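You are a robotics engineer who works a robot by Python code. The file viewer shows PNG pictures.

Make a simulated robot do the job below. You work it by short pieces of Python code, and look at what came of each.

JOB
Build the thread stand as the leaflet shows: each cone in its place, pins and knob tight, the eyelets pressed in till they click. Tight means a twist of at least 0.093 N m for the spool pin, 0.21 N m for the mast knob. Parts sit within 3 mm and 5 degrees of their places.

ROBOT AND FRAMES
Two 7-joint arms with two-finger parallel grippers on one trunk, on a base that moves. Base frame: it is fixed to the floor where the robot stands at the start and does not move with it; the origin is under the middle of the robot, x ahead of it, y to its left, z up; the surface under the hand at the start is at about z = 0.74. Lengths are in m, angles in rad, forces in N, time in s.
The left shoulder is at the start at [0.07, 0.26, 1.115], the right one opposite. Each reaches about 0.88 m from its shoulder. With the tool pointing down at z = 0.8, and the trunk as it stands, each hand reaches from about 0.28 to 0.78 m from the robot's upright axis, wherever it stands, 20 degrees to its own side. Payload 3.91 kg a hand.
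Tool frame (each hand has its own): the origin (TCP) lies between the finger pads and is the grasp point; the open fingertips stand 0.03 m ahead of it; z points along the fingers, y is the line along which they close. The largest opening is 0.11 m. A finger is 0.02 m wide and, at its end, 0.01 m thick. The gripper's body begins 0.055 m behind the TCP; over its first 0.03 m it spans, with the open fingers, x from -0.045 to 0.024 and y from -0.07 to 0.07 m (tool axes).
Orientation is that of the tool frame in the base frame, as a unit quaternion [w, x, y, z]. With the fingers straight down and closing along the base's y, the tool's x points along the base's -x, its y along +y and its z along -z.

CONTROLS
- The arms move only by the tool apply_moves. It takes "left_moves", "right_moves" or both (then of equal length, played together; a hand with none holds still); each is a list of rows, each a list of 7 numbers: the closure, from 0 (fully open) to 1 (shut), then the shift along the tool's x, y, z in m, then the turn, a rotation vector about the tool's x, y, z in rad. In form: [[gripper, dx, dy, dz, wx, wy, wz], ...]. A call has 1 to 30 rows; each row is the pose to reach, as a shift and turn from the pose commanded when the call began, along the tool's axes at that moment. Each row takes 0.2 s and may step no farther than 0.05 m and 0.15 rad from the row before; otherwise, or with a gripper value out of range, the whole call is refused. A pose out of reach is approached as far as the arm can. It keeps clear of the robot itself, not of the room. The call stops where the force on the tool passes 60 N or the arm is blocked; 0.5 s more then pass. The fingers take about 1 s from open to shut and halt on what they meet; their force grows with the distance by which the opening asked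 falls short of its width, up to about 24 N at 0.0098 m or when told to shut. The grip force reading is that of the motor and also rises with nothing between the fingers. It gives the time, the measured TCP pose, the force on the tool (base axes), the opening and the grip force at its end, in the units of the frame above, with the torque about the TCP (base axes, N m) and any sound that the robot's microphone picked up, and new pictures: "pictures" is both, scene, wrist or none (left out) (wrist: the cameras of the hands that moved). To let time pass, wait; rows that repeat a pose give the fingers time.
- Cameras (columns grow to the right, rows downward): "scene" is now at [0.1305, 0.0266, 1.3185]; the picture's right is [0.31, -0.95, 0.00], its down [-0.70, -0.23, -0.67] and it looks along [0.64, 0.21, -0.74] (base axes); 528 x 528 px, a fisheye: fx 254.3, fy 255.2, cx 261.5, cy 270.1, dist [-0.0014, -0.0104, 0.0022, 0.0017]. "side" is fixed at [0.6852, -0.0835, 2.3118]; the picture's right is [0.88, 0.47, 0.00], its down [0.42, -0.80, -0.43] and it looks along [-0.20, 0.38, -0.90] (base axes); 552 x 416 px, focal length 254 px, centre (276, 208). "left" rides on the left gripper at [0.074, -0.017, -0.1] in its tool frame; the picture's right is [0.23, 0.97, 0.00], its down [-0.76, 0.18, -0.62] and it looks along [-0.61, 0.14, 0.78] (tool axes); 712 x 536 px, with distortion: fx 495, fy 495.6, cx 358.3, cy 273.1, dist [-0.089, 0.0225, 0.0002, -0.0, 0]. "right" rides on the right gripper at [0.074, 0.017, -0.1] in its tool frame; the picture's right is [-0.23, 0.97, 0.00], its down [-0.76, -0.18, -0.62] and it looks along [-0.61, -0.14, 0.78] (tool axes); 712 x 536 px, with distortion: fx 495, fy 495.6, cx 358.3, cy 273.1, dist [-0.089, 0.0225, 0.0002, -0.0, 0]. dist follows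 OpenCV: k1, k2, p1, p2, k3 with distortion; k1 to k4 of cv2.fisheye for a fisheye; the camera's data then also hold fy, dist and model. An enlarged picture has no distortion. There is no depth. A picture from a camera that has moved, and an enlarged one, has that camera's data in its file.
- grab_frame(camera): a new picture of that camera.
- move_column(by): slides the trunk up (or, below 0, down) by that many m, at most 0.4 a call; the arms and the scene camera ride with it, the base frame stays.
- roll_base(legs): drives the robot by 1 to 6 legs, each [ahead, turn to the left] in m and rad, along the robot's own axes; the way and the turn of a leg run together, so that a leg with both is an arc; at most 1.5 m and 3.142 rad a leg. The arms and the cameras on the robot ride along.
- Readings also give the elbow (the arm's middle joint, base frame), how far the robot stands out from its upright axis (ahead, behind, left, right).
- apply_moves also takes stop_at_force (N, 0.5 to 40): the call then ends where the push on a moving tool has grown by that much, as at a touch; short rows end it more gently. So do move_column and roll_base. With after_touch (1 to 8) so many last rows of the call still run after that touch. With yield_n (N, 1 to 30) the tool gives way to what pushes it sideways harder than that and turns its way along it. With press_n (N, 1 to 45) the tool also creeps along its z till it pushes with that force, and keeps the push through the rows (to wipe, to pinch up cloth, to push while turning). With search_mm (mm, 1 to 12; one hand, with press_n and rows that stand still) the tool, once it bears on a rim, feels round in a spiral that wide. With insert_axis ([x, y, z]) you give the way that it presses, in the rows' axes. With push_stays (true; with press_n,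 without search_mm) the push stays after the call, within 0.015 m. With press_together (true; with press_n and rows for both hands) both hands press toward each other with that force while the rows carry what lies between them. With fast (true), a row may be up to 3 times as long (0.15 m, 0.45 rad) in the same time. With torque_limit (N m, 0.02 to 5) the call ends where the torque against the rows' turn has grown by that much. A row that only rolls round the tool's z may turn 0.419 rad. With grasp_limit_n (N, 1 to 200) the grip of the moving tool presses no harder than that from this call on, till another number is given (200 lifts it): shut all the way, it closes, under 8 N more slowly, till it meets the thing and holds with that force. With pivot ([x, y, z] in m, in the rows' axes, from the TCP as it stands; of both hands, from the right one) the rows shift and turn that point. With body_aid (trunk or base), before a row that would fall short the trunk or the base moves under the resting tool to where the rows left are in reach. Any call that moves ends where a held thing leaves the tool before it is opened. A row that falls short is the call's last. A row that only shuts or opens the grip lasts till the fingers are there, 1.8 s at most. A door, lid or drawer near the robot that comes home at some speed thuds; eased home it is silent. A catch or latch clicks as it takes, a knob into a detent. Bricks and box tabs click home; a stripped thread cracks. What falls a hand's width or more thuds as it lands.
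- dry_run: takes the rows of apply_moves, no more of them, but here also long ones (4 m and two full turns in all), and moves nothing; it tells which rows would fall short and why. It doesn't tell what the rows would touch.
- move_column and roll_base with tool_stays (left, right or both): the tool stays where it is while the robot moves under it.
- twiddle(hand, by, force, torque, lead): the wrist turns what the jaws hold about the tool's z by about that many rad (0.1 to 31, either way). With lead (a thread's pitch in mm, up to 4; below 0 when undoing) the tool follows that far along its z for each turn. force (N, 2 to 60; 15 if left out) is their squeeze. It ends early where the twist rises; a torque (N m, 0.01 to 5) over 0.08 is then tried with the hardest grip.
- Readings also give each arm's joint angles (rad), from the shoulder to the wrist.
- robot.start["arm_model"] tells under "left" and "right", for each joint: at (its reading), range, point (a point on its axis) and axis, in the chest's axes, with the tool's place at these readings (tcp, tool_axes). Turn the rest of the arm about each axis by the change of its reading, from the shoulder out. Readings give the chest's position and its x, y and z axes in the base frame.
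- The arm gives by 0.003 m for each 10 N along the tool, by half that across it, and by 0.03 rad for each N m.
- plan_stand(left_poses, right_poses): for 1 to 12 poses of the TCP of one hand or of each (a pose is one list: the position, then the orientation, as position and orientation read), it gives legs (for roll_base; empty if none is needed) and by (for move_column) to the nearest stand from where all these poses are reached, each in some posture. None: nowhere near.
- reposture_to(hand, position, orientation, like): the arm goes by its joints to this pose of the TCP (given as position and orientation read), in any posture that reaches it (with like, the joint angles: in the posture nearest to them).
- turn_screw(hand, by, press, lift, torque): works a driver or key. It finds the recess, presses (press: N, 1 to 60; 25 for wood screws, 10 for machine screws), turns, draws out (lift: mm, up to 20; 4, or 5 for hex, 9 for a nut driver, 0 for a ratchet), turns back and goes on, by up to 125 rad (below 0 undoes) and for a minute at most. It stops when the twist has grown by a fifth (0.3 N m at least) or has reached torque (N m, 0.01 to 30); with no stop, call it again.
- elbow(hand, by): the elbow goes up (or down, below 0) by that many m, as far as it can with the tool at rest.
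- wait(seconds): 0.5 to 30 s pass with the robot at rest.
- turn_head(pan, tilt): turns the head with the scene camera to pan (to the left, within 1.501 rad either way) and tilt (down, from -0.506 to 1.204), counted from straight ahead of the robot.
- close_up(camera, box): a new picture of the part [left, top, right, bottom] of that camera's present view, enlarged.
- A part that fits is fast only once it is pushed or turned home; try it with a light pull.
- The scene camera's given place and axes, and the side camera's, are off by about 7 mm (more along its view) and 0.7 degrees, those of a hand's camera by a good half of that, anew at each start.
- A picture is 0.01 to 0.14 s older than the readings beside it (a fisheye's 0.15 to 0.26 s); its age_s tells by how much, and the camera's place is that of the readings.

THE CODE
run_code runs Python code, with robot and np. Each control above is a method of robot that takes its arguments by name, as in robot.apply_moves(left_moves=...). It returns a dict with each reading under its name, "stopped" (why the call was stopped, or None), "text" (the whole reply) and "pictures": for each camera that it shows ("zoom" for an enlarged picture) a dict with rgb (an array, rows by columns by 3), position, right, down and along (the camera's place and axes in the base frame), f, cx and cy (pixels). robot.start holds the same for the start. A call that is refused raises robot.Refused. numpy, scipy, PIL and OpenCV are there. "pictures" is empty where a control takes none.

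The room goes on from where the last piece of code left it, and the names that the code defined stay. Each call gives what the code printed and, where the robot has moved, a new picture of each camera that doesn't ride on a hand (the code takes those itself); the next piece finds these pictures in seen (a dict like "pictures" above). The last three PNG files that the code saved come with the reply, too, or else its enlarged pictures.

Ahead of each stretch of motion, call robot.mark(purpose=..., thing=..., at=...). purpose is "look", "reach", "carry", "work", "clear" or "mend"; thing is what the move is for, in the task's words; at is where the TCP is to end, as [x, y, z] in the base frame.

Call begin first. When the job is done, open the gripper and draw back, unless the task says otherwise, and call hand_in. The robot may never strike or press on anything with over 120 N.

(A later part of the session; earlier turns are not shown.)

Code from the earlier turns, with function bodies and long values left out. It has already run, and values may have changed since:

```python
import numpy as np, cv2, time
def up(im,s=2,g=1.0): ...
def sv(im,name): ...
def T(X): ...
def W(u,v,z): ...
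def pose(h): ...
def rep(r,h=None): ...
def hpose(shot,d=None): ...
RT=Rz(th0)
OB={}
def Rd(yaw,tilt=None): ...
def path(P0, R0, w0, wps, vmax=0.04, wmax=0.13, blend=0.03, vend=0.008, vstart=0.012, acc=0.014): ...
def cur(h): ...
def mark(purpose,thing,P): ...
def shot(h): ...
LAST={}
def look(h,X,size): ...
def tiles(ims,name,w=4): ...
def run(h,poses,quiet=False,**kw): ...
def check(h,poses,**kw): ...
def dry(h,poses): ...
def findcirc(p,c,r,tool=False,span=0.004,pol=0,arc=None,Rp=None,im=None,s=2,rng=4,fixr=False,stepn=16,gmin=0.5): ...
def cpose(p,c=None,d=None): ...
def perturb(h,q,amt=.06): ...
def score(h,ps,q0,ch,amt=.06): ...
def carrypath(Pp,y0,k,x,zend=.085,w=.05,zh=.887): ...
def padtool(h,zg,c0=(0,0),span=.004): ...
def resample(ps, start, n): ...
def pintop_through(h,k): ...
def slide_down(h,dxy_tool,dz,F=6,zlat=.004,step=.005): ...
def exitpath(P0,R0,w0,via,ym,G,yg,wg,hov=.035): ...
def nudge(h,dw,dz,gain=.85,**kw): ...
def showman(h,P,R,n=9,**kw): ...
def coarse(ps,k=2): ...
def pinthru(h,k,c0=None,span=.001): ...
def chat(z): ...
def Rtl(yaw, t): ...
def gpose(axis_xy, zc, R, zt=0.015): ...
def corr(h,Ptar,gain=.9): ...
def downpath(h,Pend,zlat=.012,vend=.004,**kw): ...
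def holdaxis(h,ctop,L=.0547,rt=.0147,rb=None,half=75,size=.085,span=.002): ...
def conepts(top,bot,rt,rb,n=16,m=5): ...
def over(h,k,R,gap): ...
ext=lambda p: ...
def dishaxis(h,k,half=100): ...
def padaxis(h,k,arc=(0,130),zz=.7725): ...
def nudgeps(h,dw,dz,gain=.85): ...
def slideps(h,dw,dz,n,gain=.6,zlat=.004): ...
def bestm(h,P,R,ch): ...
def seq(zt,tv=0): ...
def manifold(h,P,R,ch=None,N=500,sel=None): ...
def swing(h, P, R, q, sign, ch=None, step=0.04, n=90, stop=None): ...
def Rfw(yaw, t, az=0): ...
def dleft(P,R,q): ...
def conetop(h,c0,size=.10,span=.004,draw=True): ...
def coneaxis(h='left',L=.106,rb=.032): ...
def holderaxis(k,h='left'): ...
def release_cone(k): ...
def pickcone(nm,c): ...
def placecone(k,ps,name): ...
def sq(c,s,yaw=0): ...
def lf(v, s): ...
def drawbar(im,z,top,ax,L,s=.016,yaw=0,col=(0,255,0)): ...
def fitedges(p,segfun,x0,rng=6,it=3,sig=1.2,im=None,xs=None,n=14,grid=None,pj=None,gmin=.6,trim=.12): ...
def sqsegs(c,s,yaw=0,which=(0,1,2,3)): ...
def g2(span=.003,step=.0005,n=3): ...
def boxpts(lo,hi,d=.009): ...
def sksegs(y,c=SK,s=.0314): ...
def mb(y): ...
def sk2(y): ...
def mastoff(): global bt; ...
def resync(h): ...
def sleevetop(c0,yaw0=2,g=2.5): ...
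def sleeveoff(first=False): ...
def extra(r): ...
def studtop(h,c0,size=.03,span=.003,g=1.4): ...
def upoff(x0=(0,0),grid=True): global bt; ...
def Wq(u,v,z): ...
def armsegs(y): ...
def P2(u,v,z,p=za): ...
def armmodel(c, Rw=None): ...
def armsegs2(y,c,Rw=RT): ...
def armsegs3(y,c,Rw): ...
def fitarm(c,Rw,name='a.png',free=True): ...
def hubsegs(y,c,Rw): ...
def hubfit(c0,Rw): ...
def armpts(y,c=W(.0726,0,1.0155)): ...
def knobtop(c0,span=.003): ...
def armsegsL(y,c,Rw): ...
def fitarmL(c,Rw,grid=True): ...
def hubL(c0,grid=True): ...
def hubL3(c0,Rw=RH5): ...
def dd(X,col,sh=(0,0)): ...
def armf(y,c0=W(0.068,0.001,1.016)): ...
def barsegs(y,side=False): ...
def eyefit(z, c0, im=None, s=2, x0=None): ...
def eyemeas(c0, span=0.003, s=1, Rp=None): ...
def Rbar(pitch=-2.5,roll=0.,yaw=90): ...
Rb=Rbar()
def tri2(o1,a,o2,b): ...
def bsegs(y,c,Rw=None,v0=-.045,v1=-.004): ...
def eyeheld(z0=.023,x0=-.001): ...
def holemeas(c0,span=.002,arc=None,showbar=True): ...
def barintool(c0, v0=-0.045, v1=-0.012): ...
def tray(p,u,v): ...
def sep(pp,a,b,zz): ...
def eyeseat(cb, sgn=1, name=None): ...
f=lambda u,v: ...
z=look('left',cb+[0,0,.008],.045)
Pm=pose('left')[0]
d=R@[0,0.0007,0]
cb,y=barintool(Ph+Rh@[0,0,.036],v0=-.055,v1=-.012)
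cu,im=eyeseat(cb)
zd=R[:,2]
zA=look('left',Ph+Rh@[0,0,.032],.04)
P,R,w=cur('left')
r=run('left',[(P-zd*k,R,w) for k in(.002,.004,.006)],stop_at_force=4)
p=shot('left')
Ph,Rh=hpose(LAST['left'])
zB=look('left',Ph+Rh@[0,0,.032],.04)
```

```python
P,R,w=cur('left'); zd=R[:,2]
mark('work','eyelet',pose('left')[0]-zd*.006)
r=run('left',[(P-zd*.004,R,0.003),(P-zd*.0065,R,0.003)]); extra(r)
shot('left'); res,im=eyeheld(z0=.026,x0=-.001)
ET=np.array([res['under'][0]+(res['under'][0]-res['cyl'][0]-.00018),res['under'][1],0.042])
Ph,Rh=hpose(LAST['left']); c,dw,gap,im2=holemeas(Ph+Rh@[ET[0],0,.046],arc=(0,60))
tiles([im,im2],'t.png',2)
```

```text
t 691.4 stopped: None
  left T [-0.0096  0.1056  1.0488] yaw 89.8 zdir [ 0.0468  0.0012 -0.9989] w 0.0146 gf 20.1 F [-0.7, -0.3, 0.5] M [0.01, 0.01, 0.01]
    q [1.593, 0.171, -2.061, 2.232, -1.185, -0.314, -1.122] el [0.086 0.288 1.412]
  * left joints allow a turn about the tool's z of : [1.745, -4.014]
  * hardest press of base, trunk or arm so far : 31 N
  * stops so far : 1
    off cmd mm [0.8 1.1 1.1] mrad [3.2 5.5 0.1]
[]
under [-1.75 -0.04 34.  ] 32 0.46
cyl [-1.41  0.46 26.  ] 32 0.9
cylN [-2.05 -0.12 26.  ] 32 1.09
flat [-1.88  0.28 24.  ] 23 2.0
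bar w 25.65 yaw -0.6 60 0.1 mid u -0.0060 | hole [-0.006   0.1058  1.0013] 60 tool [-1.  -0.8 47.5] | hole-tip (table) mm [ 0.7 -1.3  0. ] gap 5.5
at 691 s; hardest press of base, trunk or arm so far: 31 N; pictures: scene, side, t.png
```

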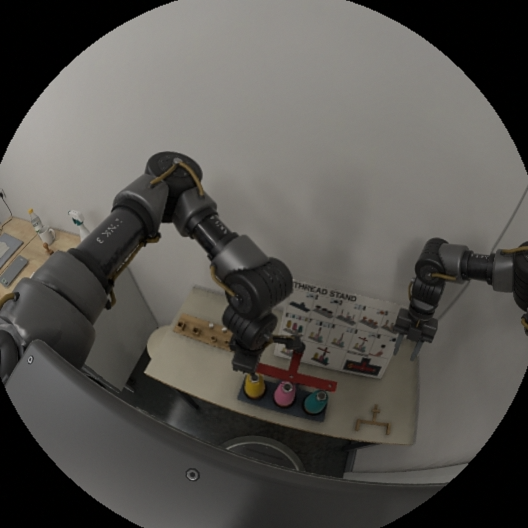

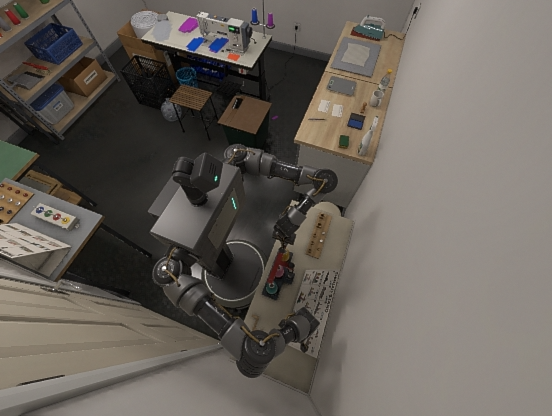

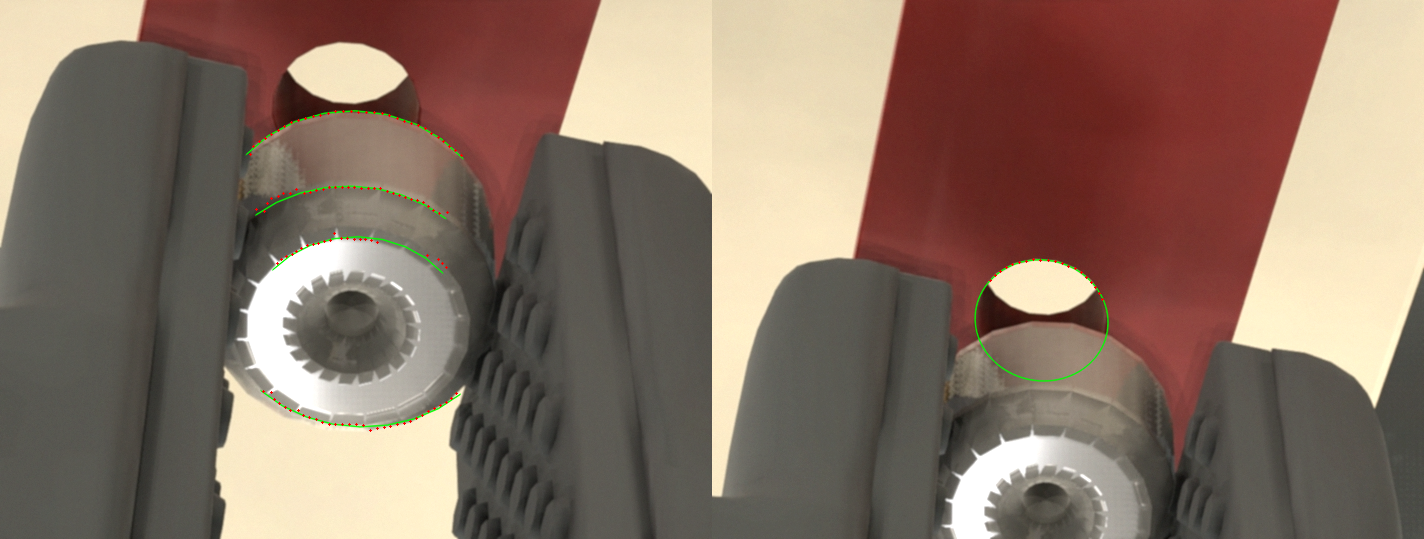

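```python
ET=np.array([-0.00175,-0.00004,0.042]); dw=RT@[.00075,-.00075,0]
P,R,w=cur('left'); zd=R[:,2]
mark('work','eyelet',pose('left')[0]+zd*.0145)
r=run('left',[(P+dw*.6+zd*.001,R,w),(P+dw*.6+zd*.0025,R,w)]); 
shot('left'); c,dw,gap,im2=holemeas(c,arc=(0,55)); sv(im2,'t.png')
```

```text
t 692.1 stopped: None
  left T [-0.0067  0.1034  1.0462] yaw 89.8 zdir [ 0.044   0.0014 -0.999 ] w 0.0146 gf 21.1 F [-0.1, 0.2, -0.5] M [-0.01, -0.03, 0.02]
    q [1.587, 0.171, -2.063, 2.22, -1.182, -0.316, -1.134] el [0.088 0.289 1.409]
  * left joints allow a turn about the tool's z of : [1.745, -4.014]
  * hardest press of base, trunk or arm so far : 31 N
  * stops so far : 1
    off cmd mm [ 3.1 -0.7  1. ] mrad [3.4 8.3 0.1]
bar w 25.75 yaw -0.5 60 0.17 mid u -0.0050 | hole [-0.005   0.105   1.0005] 59 tool [-1.4  0.4 45.3] | hole-tip (table) mm [-0.5 -0.3 -0. ] gap 3.3
at 692 s; hardest press of base, trunk or arm so far: 31 N; pictures: scene, side, t.png
```

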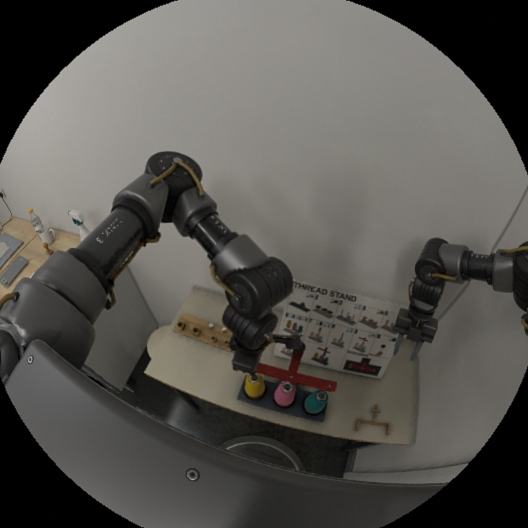

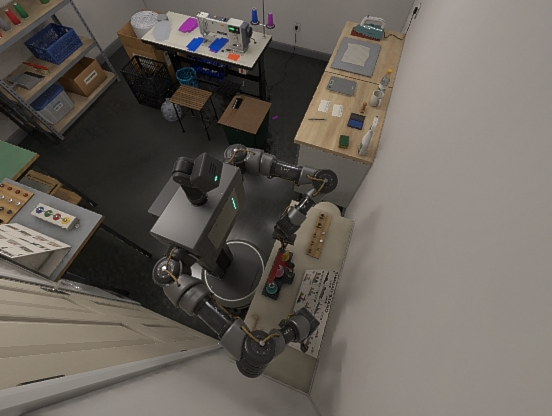

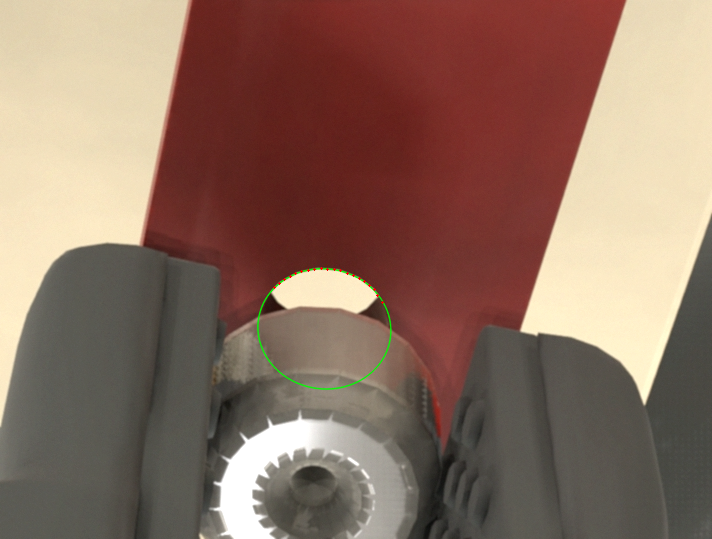

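```python
P,R,w=cur('left'); zd=R[:,2]; Pa=pose('left')[0].copy()
r=run('left',[(P+dw*.6+zd*k,R,w) for k in(.003,.006,.0085)],stop_at_force=2.5); extra(r)
shot('left'); Ph,Rh=hpose(LAST['left']); cb,y=barintool(Ph+Rh@[0,0,.037],v0=-.055,v1=-.012); zt=(Rh.T@(cb-Ph))[2]
if zt<0.0395:
    P,R,w=cur('left'); dirv=zd+RT@[0,.25,0]
    r=run('left',[(P+dirv*k,R,w) for k in np.arange(.002,.0141,.002)],stop_at_force=12); extra(r)
    shot('left'); Ph,Rh=hpose(LAST['left']); cb,y=barintool(Ph+Rh@[0,0,.034],v0=-.055,v1=-.012)
res,im=eyeheld(z0=.026,x0=-.0017); zB=look('left',Ph+Rh@[0,0,.032],.04)
tiles([im,up(zB['rgb'],1,1.6)],'t.png',2)
```

```text
t 693.1 stopped: None
  left T [-0.0085  0.1041  1.0391] yaw 89.9 zdir [ 0.0468  0.0012 -0.9989] w 0.0146 gf 20.8 F [0.1, 0.4, 0.6] M [-0.02, -0.02, 0.02]
    q [1.566, 0.171, -2.072, 2.204, -1.178, -0.335, -1.147] el [0.087 0.289 1.4  ]
  * left joints allow a turn about the tool's z of : [1.745, -4.189]
  * hardest press of base, trunk or arm so far : 31 N
  * stops so far : 1
    off cmd mm [1.1 0.3 2.4] mrad [3.1 5.5 2.9]
[]
bar [-0.0053  0.1041  1.0027] roll 1.6 yaw -1.1 76 0.11 in tool [-0.  -0.5 35.7]
t 695.1 stopped: stopped in row 7 (left hand): the force on the tool changed by as much as was asked; the commanded pose now lies on the row's line, as far along as the tool got
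  left T [-0.0082  0.1074  1.0318] yaw 89.6 zdir [ 0.047   0.0039 -0.9989] w 0.0146 gf 21.1 F [-1.8, 2.1, 5.1] M [0.14, 0.11, 0.01]
    q [1.552, 0.176, -2.079, 2.192, -1.176, -0.344, -1.168] el [0.087 0.292 1.395]
  * left joints allow a turn about the tool's z of : [1.745, -4.189]
  * heard : snap
  * hardest press of base, trunk or arm so far : 31 N
  * stops so far : 1
    off cmd mm [0.7 0.1 9.1] mrad [ 6.1  5.3 -2.7]
['heard: snap', "stopped in row 7 (left hand): the force on the tool changed by as much as was asked; the commanded pose now lies on the row's line, as far along as the tool got"]
bar [-0.0046  0.107   0.9978] roll 0.0 yaw -1.3 77 0.13 in tool [-0.  -0.4 33.4]
under [-1.84 -0.06 34.  ] 32 0.54
cyl [-1.89 -0.03 26.  ] 32 0.5
cylN [-2.33 -0.3  26.  ] 29 2.07
flat [-2.44  0.04 24.  ] 32 0.43
at 695 s; hardest press of base, trunk or arm so far: 31 N; pictures: scene, side, t.png
```

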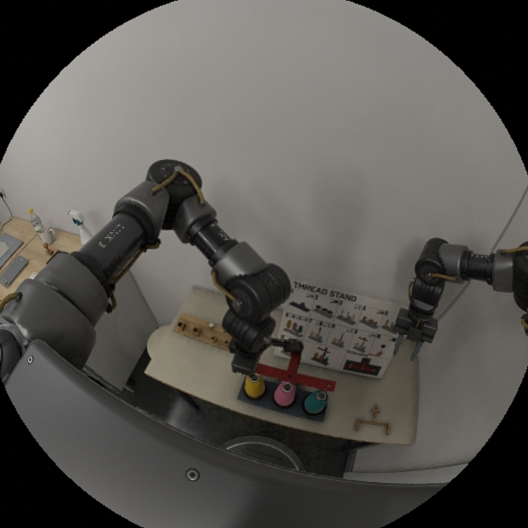

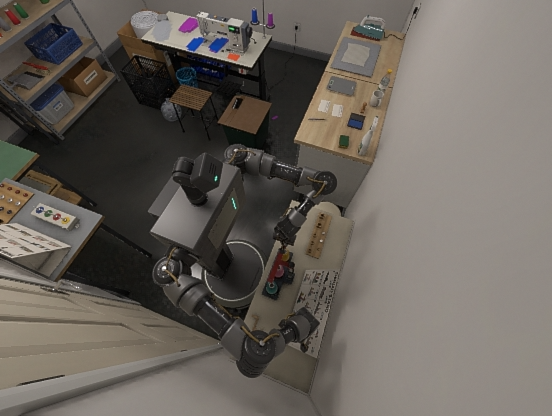

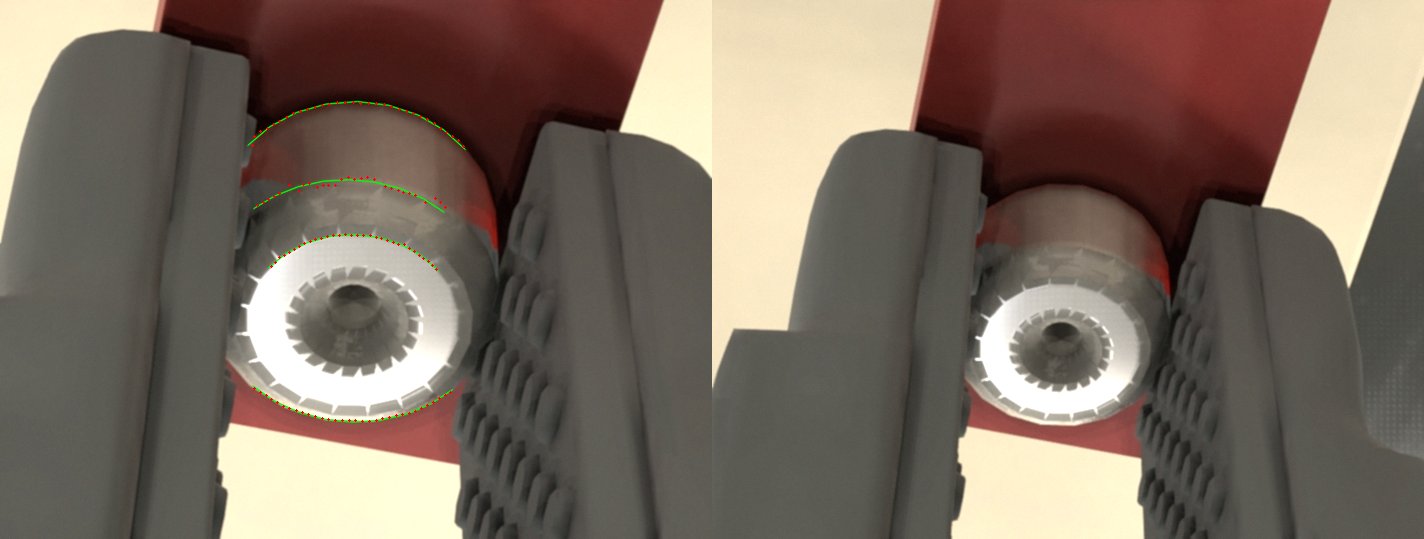

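```python
P,R,w=cur('left'); zd=R[:,2]; print(T(P)); dirv=zd+RT@[0,.5,0]
mark('work','eyelet',pose('left')[0]-dirv*.008)
r=run('left',[(P-dirv*k,R,w) for k in(.002,.0045,.0065)]+[(P-dirv*.0065-zd*.002,R,w)]*3); extra(r); print(r.get('left_mean force'))
shot('left'); Ph,Rh=hpose(LAST['left']); cb,y=barintool(Ph+Rh@[0,0,.034],v0=-.055,v1=-.012)
zB=look('left',Ph+Rh@[0,0,.032],.04); sv(up(zB['rgb'],1,1.6),'t.png')
```

```text
[-0.0093  0.1052  1.0312]
t 696.4 stopped: None
  left T [-0.007   0.1014  1.0376] yaw 89.8 zdir [ 0.0468  0.0012 -0.9989] w 0.0146 gf 21.1 F [-0.6, -0.2, -1.1] M [0.0, 0.06, -0.04]
    q [1.566, 0.168, -2.066, 2.201, -1.183, -0.328, -1.148] el [0.088 0.29  1.398]
  * left joints allow a turn about the tool's z of : [1.745, -4.189]
  * hardest press of base, trunk or arm so far : 31 N
  * stops so far : 1
    off cmd mm [ 2.8 -0.6 -2.1] mrad [3.2 5.5 0.1]
[]
[0.42, -0.46, -1.26]
bar [-0.0042  0.1016  1.0041] roll 3.2 yaw -1.1 76 0.1 in tool [-0.  -0.2 33.6]
at 696 s; hardest press of base, trunk or arm so far: 31 N; pictures: scene, side, t.png
```

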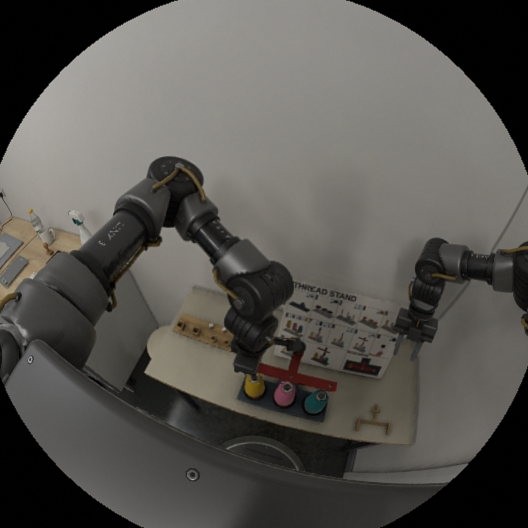

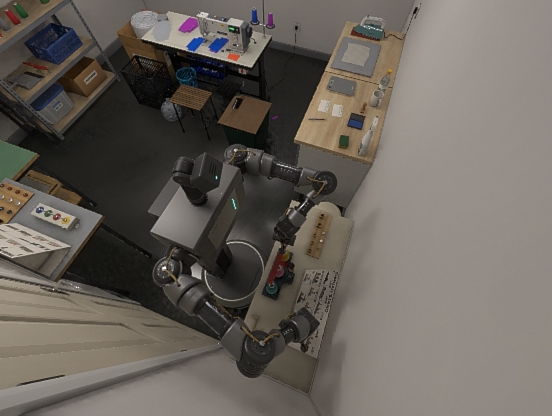

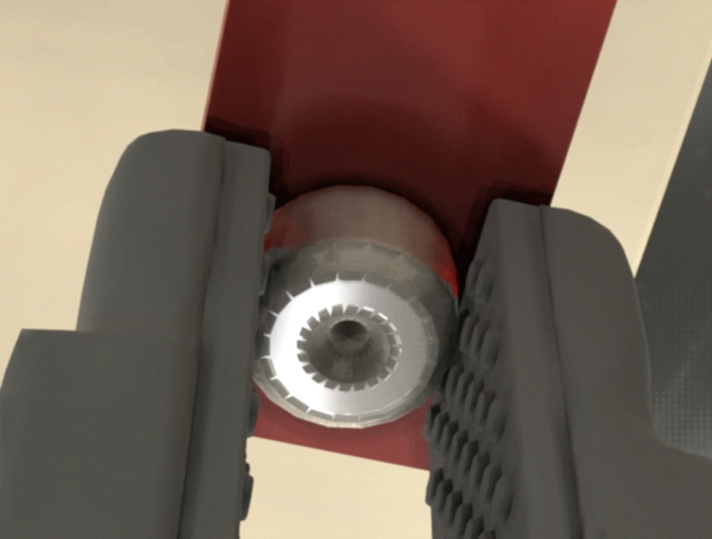

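```python
OB.pop('eye1',None); OB['post1']=('cyl',0.1885,0.2305,0.74,0.758,0.008,0.008); OB['eyeL']=('cyl',-0.006,0.102,1.0,1.014,0.008,0.008)
P,R,w=cur('left'); zd=R[:,2]; e2=W(0.1883,0.2855,0.768)
P1=P+zd*.0015
ps0=[(P1,R,0.024),(P1,R,0.028)]
ps=ps0+path(P1,R,0.028,[(P1-zd*.03,None,None,.012),(W(0.07,0.18,1.04),None,None,.06),(e2+[0,0,.11],Rd(90),None,.05),(e2+[0,0,.039],Rd(90),0.028)],vstart=.008,vend=.006)
print(len(ps),dry('left',ps)); check('left',ps)
mark('clear','eyelet',P1-zd*.03)
r=run('left',ps[:4],quiet=True) if False else None
```

```text
16 (0, 'every row is in reach')
 check left 16 rows; ik err max 0.0001 q end [ 1.14  0.3  -2.25  0.85 -0.69  0.14 -2.36] | finger-barB -1mm@1, finger-eyeL 2mm@0, finger-eye2 10mm@15
   margins [1.34 0.57 0.32 0.27 0.27 1.66 0.64] elbow v 0.29 0.41 z 1.25 1.42
at 696 s; hardest press of base, trunk or arm so far: 31 N; pictures: scene, side
```

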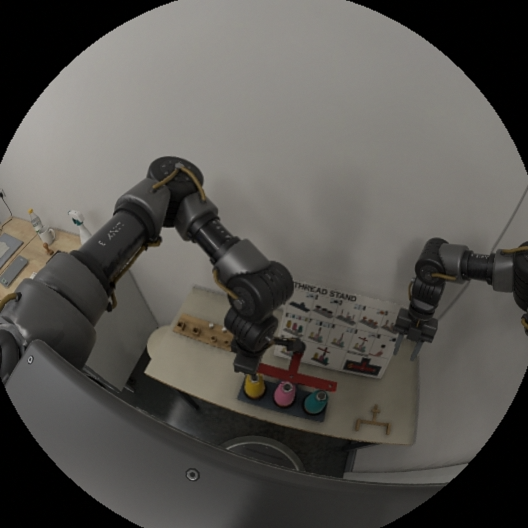

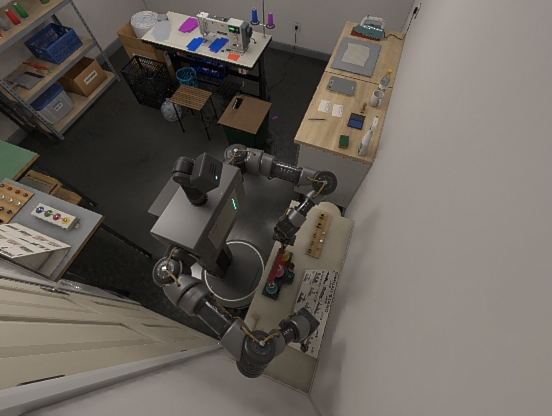

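```python
mark('clear','eyelet',P1)
r=run('left',ps[:2],quiet=True); extra(r)
mark('reach','eyelet',e2+[0,0,.024])
r=run('left',ps[2:]); extra(r)
shot('left'); ct,c2,im=eyemeas(e2-[0,0,.0025])
shot('scene'); zs3=look('scene',W(0.02,0,1.0),0.27)
tiles([im,up(zs3['rgb'],1,1.7)],'t.png',2)
```

```text
[]
t 700.3 stopped: None
  left T [0.1892 0.2872 0.8033] yaw 89.9 zdir [-0.0041  0.0017 -1.    ] w 0.0287 gf 0.0 F [-0.1, 0.4, 0.5] M [-0.05, 0.01, 0.0]
    q [1.126, 0.307, -2.201, 0.827, -0.723, 0.129, -2.402] el [0.036 0.343 1.242]
  * left joints allow a turn about the tool's z of : [0.873, -6.283]
  * hardest press of base, trunk or arm so far : 31 N
  * stops so far : 1
    off cmd mm [ 0.9  1.7 -3.7] mrad [ 1.7  4.1 -1.4]
[]
eye [0.1892 0.2855 0.7655] r 7.96 60 tool [ 1.6  0.5 38.7] | by size [0.1892 0.2854 0.7657] tool [ 1.7  0.4 38.5]
at 700 s; hardest press of base, trunk or arm so far: 31 N; pictures: scene, side, t.png
```

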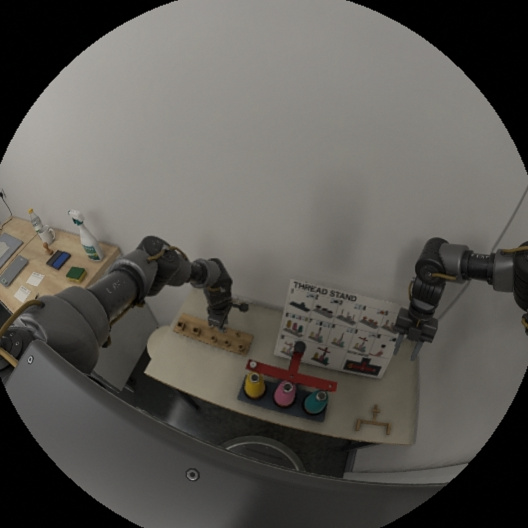

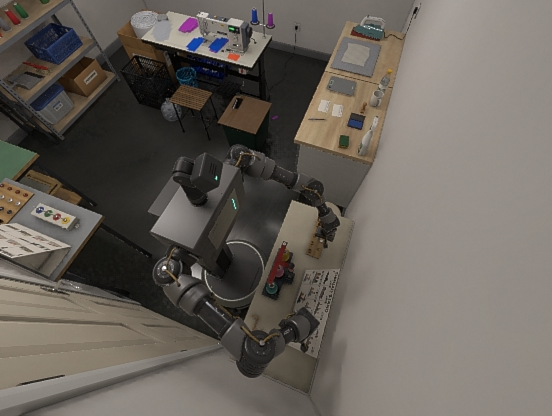

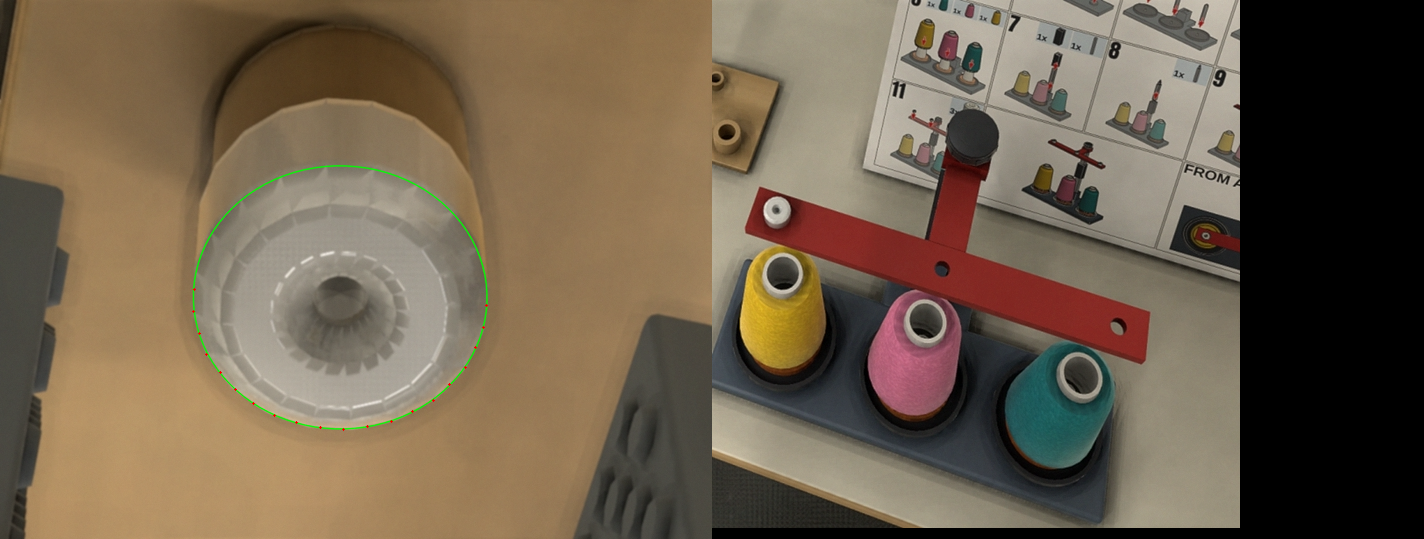

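```python
resync('left'); P,R,w=cur('left'); d=R@[0.0013,0.0003,0]; zd=R[:,2]
r=run('left',[(P+d*.7+zd*.005,R,0.027),(P+d+zd*.010,R,0.025),(P+d+zd*.0127,R,0.023)]); extra(r)
shot('left'); ct,c2,im=eyemeas(e2-[0,0,.0025]); sv(im,'t.png')
```

```text
t 701.4 stopped: None
  left T [0.1871 0.2858 0.791 ] yaw 89.9 zdir [-0.0056  0.0004 -1.    ] w 0.0222 gf 0.1 F [-0.2, 0.0, 0.4] M [0.01, -0.01, -0.01]
    q [1.096, 0.281, -2.211, 0.764, -0.705, 0.155, -2.414] el [0.032 0.33  1.229]
  * left joints allow a turn about the tool's z of : [0.873, -6.283]
  * hardest press of base, trunk or arm so far : 31 N
  * stops so far : 1
    off cmd mm [-1.8 -0.1  0.4] mrad [ 0.4  5.6 -1.4]
[]
eye [0.1881 0.285  0.7655] r 7.94 59 tool [ 0.4 -0.2 26.4] | by size [0.188  0.2851 0.7654] tool [ 0.3 -0.2 26.5]
at 701 s; hardest press of base, trunk or arm so far: 31 N; pictures: scene, side, t.png
```

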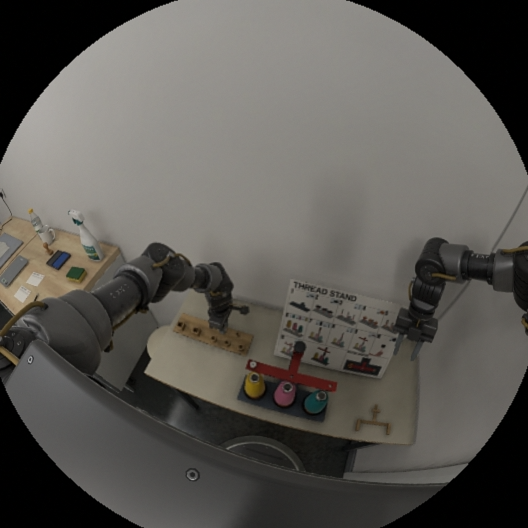

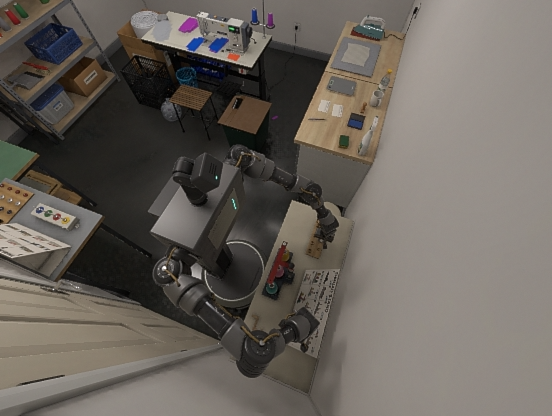

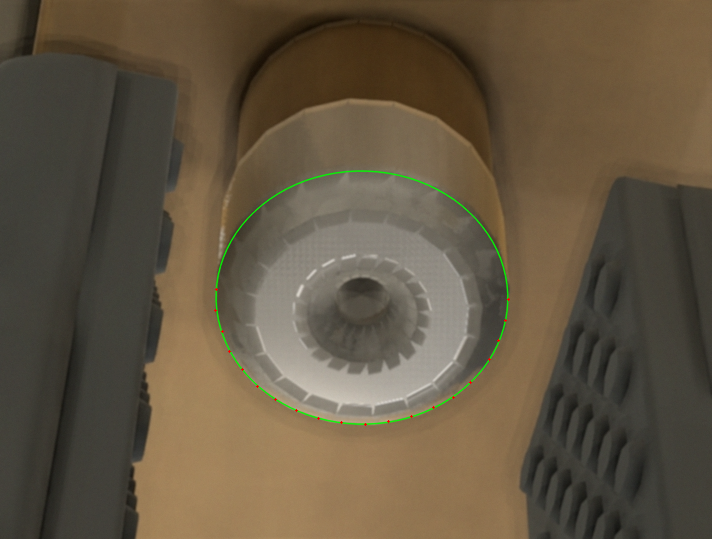

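```python
P,R,w=cur('left'); zd=R[:,2]
r=run('left',[(P+zd*.0008,R,0.02),(P+zd*.0008,R,0.003)],quiet=True); rep(r,'left')
shot('left'); res,im=eyeheld(z0=.026,x0=.0004); sv(im,'t.png')
hs3=[]
for v in(.004,-.096):
    c,r_,n,_=findcirc(zs3,W(-.006,v,1.005),.0043,span=.004,rng=3); print('hole scene',T(c),r_,n); hs3.append(c)
HR=hs3[1]+RT@[0.0005,0.0015,-0.001]
P,R,w=cur('left'); Ph_=HR-Rb@[0,0,0.042+0.014]
ps=path(P,R,w,[(P+[0,0,.022],None,None,.008),(W(0.13,0.23,0.97),None,None,.08),(W(0.02,0.06,1.10),Rb,None,.06),(Ph_+RT@[0.003,0.02,0.022],Rb,None,.02),(Ph_,Rb,None)],vstart=.006,vend=.005)
print(len(ps),dry('left',ps)); check('left',ps,skip=('eye2',))
for a in ps: print(T(a[0]).round(3),end=' ')
```

```text
t 702.1 stopped: None
  left T [0.1876 0.2858 0.7905] yaw 89.9 zdir [-0.0056  0.0004 -1.    ] w 0.0146 gf 23.9 F [-0.7, 0.4, 0.1] M [0.0, -0.01, 0.02]
    q [1.094, 0.278, -2.213, 0.757, -0.705, 0.159, -2.416] el [0.031 0.33  1.23 ]
  * left joints allow a turn about the tool's z of : [0.873, -6.283]
  * hardest press of base, trunk or arm so far : 31 N
  * stops so far : 1
under [ 0.46 -0.1  34.  ] 32 0.46
cyl [ 1.63 -0.03 26.  ] 27 1.75
cylN [ 1.56  1.05 26.  ] 22 1.97
flat [ 1.19 -0.15 24.  ] 30 0.78
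hole scene [-0.0062  0.003   1.005 ] 0.0043369659714656466 120
hole scene [-0.008  -0.0964  1.005 ] 0.003164972669734557 120
18 (0, 'every row is in reach')
 check left 18 rows; ik err max 0.0001 q end [ 1.55 -0.3  -1.89  1.72 -1.28 -0.1  -1.11] | 
   margins [1.34 0.1  0.37 0.41 0.16 1.78 0.6 ] elbow v 0.11 0.41 z 1.24 1.43
[0.189 0.286 0.803] [0.183 0.28  0.828] [0.17  0.268 0.861] [0.157 0.256 0.897] [0.144 0.242 0.931] [0.128 0.223 0.962] [0.111 0.2   0.99 ] [0.094 0.174 1.013] [0.076 0.146 1.034] [0.058 0.118 1.056] [0.04  0.089 1.076] [0.024 0.056 1.09 ] [0.012 0.019 1.094] [ 0.004 -0.019  1.089] [-0.002 -0.052  1.085] [-0.007 -0.076  1.078] [-0.009 -0.089  1.067] [-0.01  -0.095  1.06 ]
at 702 s; hardest press of base, trunk or arm so far: 31 N; pictures: scene, side, t.png
```

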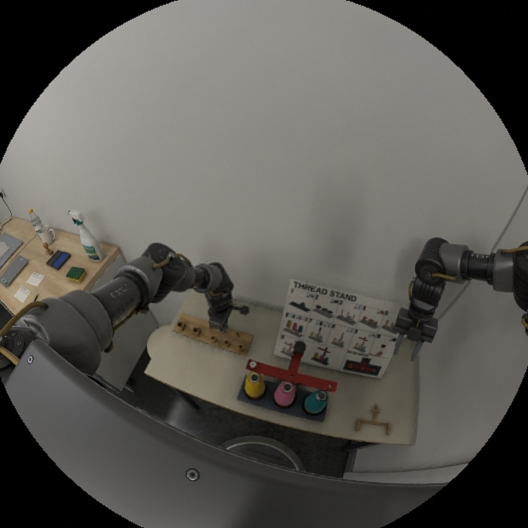

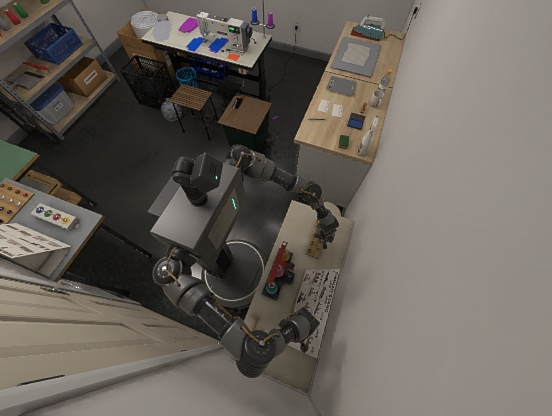

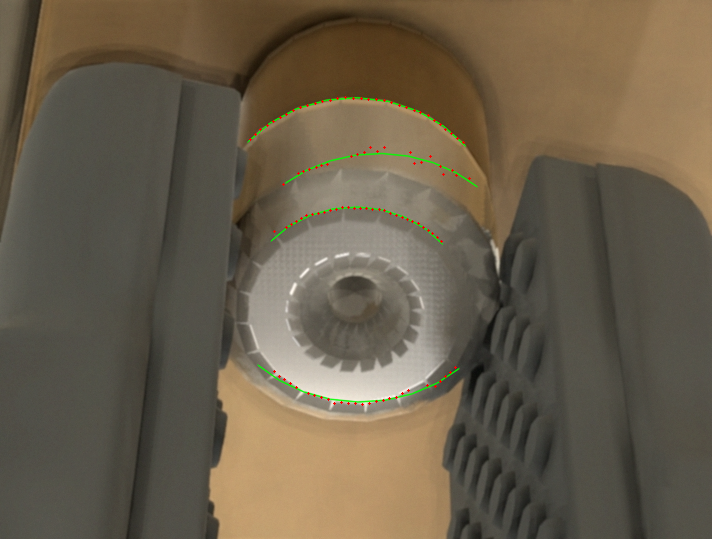

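```python
mark('carry','eyelet',HR-Rb@[0,0,0.034])
r=run('left',ps); extra(r)
p=shot('left'); res,im=eyeheld(z0=.026,x0=.0004)
tiles([p['rgb'],im],'t.png',2)
```

```text
t 706.2 stopped: None
  left T [-0.0087 -0.0969  1.0613] yaw 90.1 zdir [ 0.0384  0.0018 -0.9993] w 0.0146 gf 24.5 F [-0.3, 0.2, -0.4] M [0.01, 0.01, 0.03]
    q [1.606, -0.321, -1.946, 1.714, -1.204, -0.054, -1.1] el [0.058 0.107 1.417]
  * left joints allow a turn about the tool's z of : [1.92, -4.189]
  * hardest press of base, trunk or arm so far : 31 N
  * stops so far : 1
    off cmd mm [ 1.2 -2.   1.4] mrad [1.8 5.3 1.5]
[]
under [ 0.57 -0.1  34.  ] 32 0.47
cyl [ 0.35 -0.04 26.  ] 32 0.34
cylN [ 0.48 -0.04 26.  ] 32 0.44
flat [ 0.68 -0.43 24.  ] 21 1.62
at 706 s; hardest press of base, trunk or arm so far: 31 N; pictures: scene, side, t.png
```

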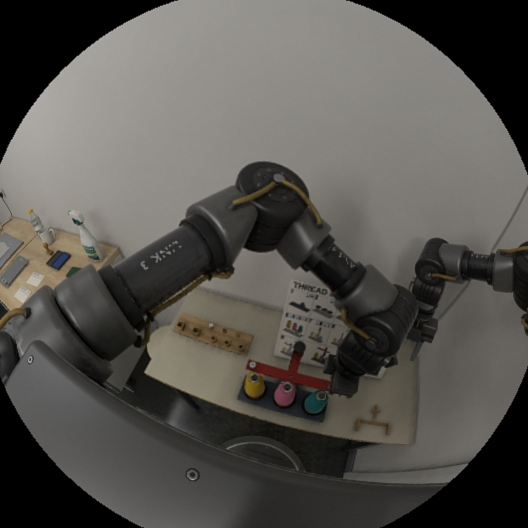

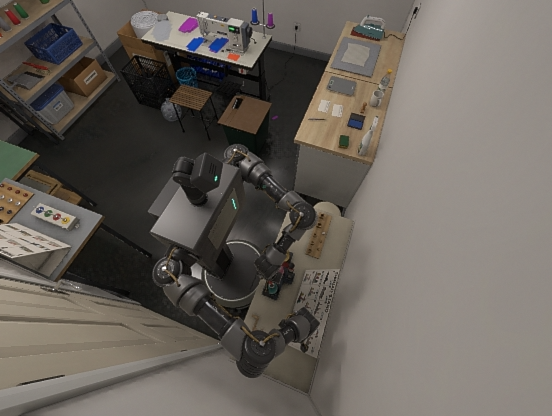

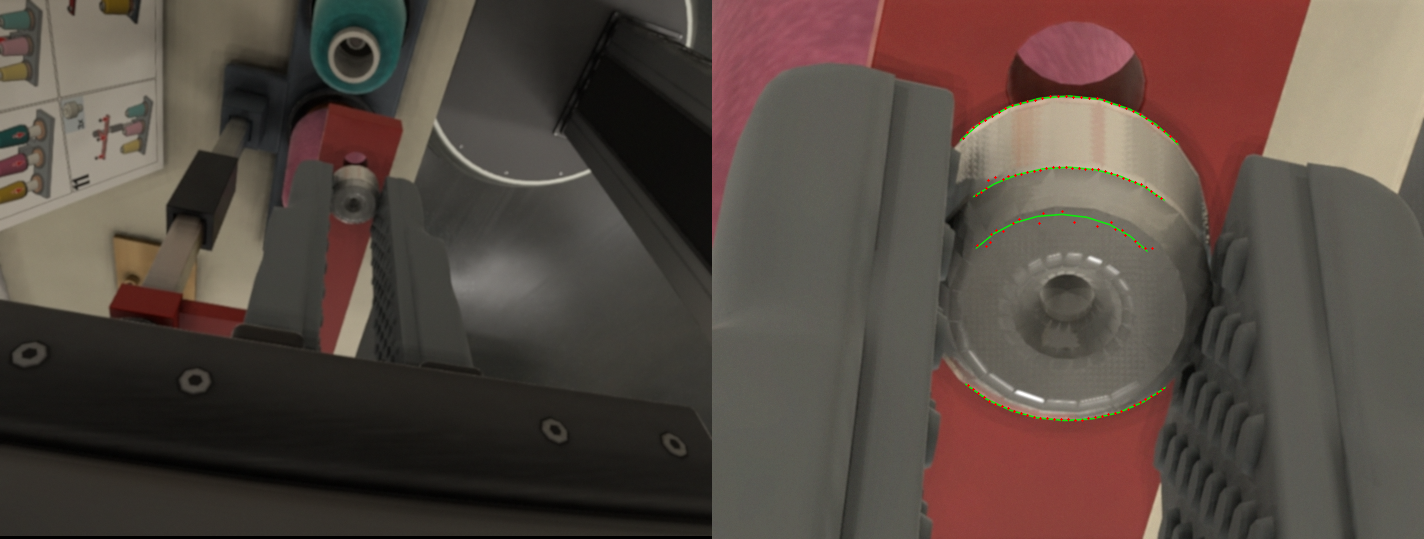

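```python
ET=np.array([0.0006,-0.0001,0.042])
def holemeasZ(c0,span=.002,arc=(0,60),va=-.014,vb=-.001,end=True):
    Ph,Rh=hpose(LAST['left']); z=look('left',c0+RT@[0,-.006,0],.036); im=up(z['rgb'],1,1.8); o=cpose(z)[0]
    G=[np.array([d,d,0]) for d in np.arange(-.003,.0031,.0002)]
    y,n,e=fitedges(z,lambda y:bsegs([y[0],y[1],-.7],c0,v0=va,v1=vb),[.013,-.013,0],rng=6,sig=1.,xs=[1e-3,1e-3,1],n=24,im=im,grid=G,trim=.03)
    wd=y[0]-y[1]; k=.0260/wd; cz=o+(c0+RT@[(y[0]+y[1])/2,0,0]-o)*k
    c,r_,n2,_=findcirc(z,cz,.00452,span=span,im=im,s=1,rng=5,arc=arc,fixr=True,gmin=.25)
    t=Rh.T@(c-Ph); print('bar w %.2f'%(wd*1e3),n,round(e,2),'mid u %.4f'%T(cz)[0],'| hole',T(c),n2,'tool',(t*1e3).round(1),'| hole-tip (table) mm',(RT.T@(Rh@np.r_[(t-ET)[:2],0])*1e3).round(1),'gap %.1f'%((t[2]-ET[2])*1e3))
    return c,Rh@np.r_[(t-ET)[:2],0],t[2]-ET[2],im
c,dw,gap,im=holemeasZ(W(-.006,-.097,1.004),span=.003); c,dw,gap,im=holemeasZ(c); sv(cv2.resize(im,None,fx=1.6,fy=1.6),'t.png')
```

```text
bar w 26.19 47 0.27 mid u -0.0069 | hole [-0.0071 -0.095   1.0052] 59 tool [-2.   0.9 56.2] | hole-tip (table) mm [-1.   2.6 -0. ] gap 14.2
bar w 25.99 48 0.26 mid u -0.0069 | hole [-0.007  -0.095   1.0052] 59 tool [-2.   0.9 56.2] | hole-tip (table) mm [-1.   2.6 -0. ] gap 14.2
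at 706 s; hardest press of base, trunk or arm so far: 31 N; pictures: t.png
```

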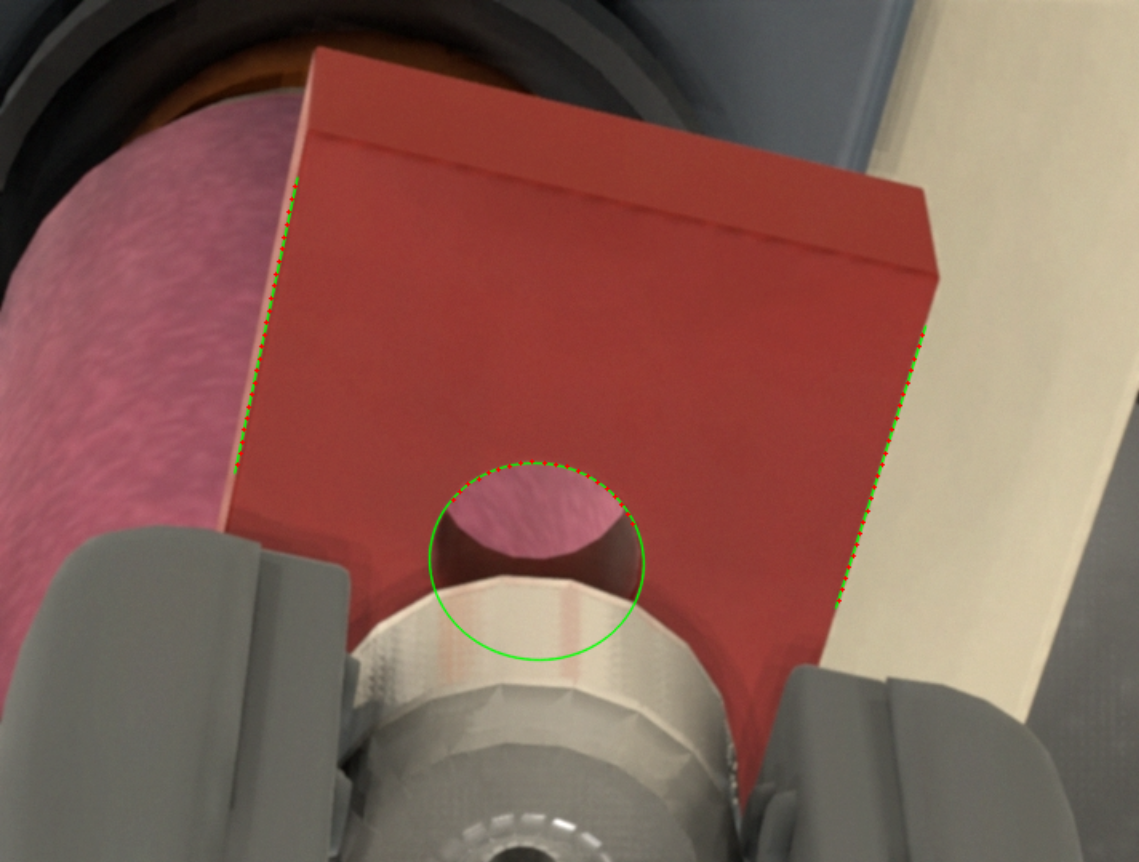

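```python
ET=np.array([0.0008,-0.0001,0.0416]); dw=dw+RT@[0,.0002,0]
P,R,w=cur('left'); zd=R[:,2]; dz=gap+.0004-.004
r=run('left',[(P+dw*.7+zd*dz*.4,R,w),(P+dw*.9+zd*dz*.8,R,w),(P+dw*.9+zd*dz,R,w)]); extra(r)
shot('left'); c,dw,gap,im=holemeasZ(c,arc=(0,50),vb=-.003); sv(im,'t.png')
```

```text
t 707.1 stopped: None
  left T [-0.0091 -0.0943  1.0509] yaw 90.1 zdir [ 0.0384  0.0018 -0.9993] w 0.0146 gf 24.1 F [-1.1, -0.5, 0.4] M [-0.01, 0.0, 0.01]
    q [1.583, -0.316, -1.967, 1.71, -1.192, -0.073, -1.108] el [0.056 0.111 1.406]
  * left joints allow a turn about the tool's z of : [1.92, -4.189]
  * hardest press of base, trunk or arm so far : 31 N
  * stops so far : 1
    off cmd mm [ 1.3 -1.9  1.6] mrad [1.8 5.3 1.5]
[]
bar w 25.93 48 0.22 mid u -0.0065 | hole [-0.0066 -0.096   1.0047] 60 tool [ 2.3  0.5 46.2] | hole-tip (table) mm [-0.6 -1.5 -0. ] gap 4.6
at 707 s; hardest press of base, trunk or arm so far: 31 N; pictures: scene, side, t.png
```

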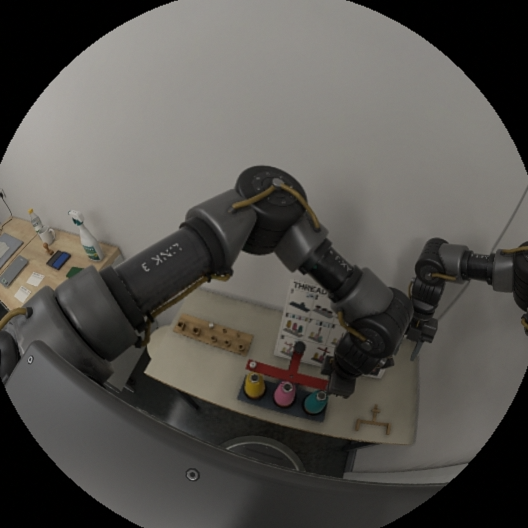

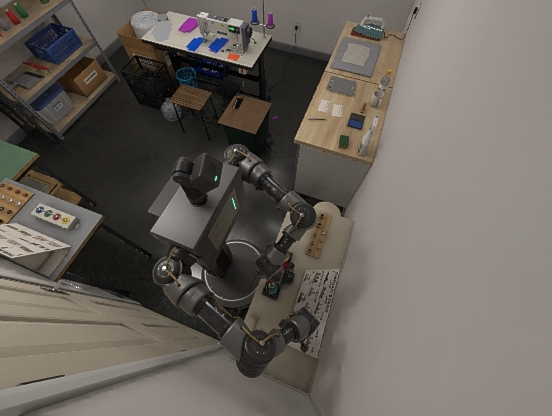

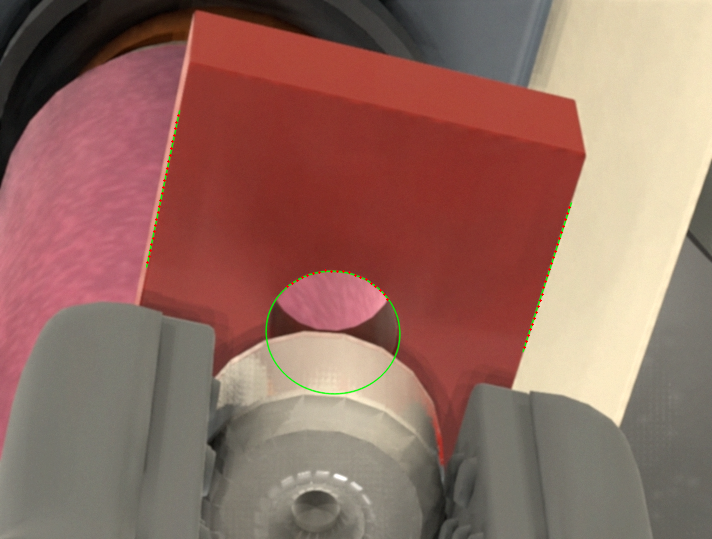

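```python
P,R,w=cur('left'); zd=R[:,2]
r=run('left',[(P+dw*.8+zd*.001,R,w),(P+dw*.8+zd*.002,R,w)]); extra(r)
shot('left'); c,dw,gap,im=holemeasZ(c,arc=(0,45),vb=-.004); sv(im,'t.png')
```

```text
t 707.8 stopped: None
  left T [-0.0096 -0.0954  1.0492] yaw 90.1 zdir [ 0.0384  0.0018 -0.9993] w 0.0146 gf 24.0 F [0.1, -0.2, 0.7] M [-0.03, 0.0, 0.01]
    q [1.58, -0.319, -1.969, 1.703, -1.19, -0.075, -1.11] el [0.056 0.106 1.409]
  * left joints allow a turn about the tool's z of : [1.92, -4.189]
  * hardest press of base, trunk or arm so far : 31 N
  * stops so far : 1
    off cmd mm [ 1.1 -1.8  1.9] mrad [1.8 5.3 1.5]
[]
bar w 26.08 48 0.18 mid u -0.0062 | hole [-0.0064 -0.0953  1.0052] 60 tool [ 0.2 -0.2 44. ] | hole-tip (table) mm [0.1 0.6 0. ] gap 2.4
at 708 s; hardest press of base, trunk or arm so far: 31 N; pictures: scene, side, t.png
```

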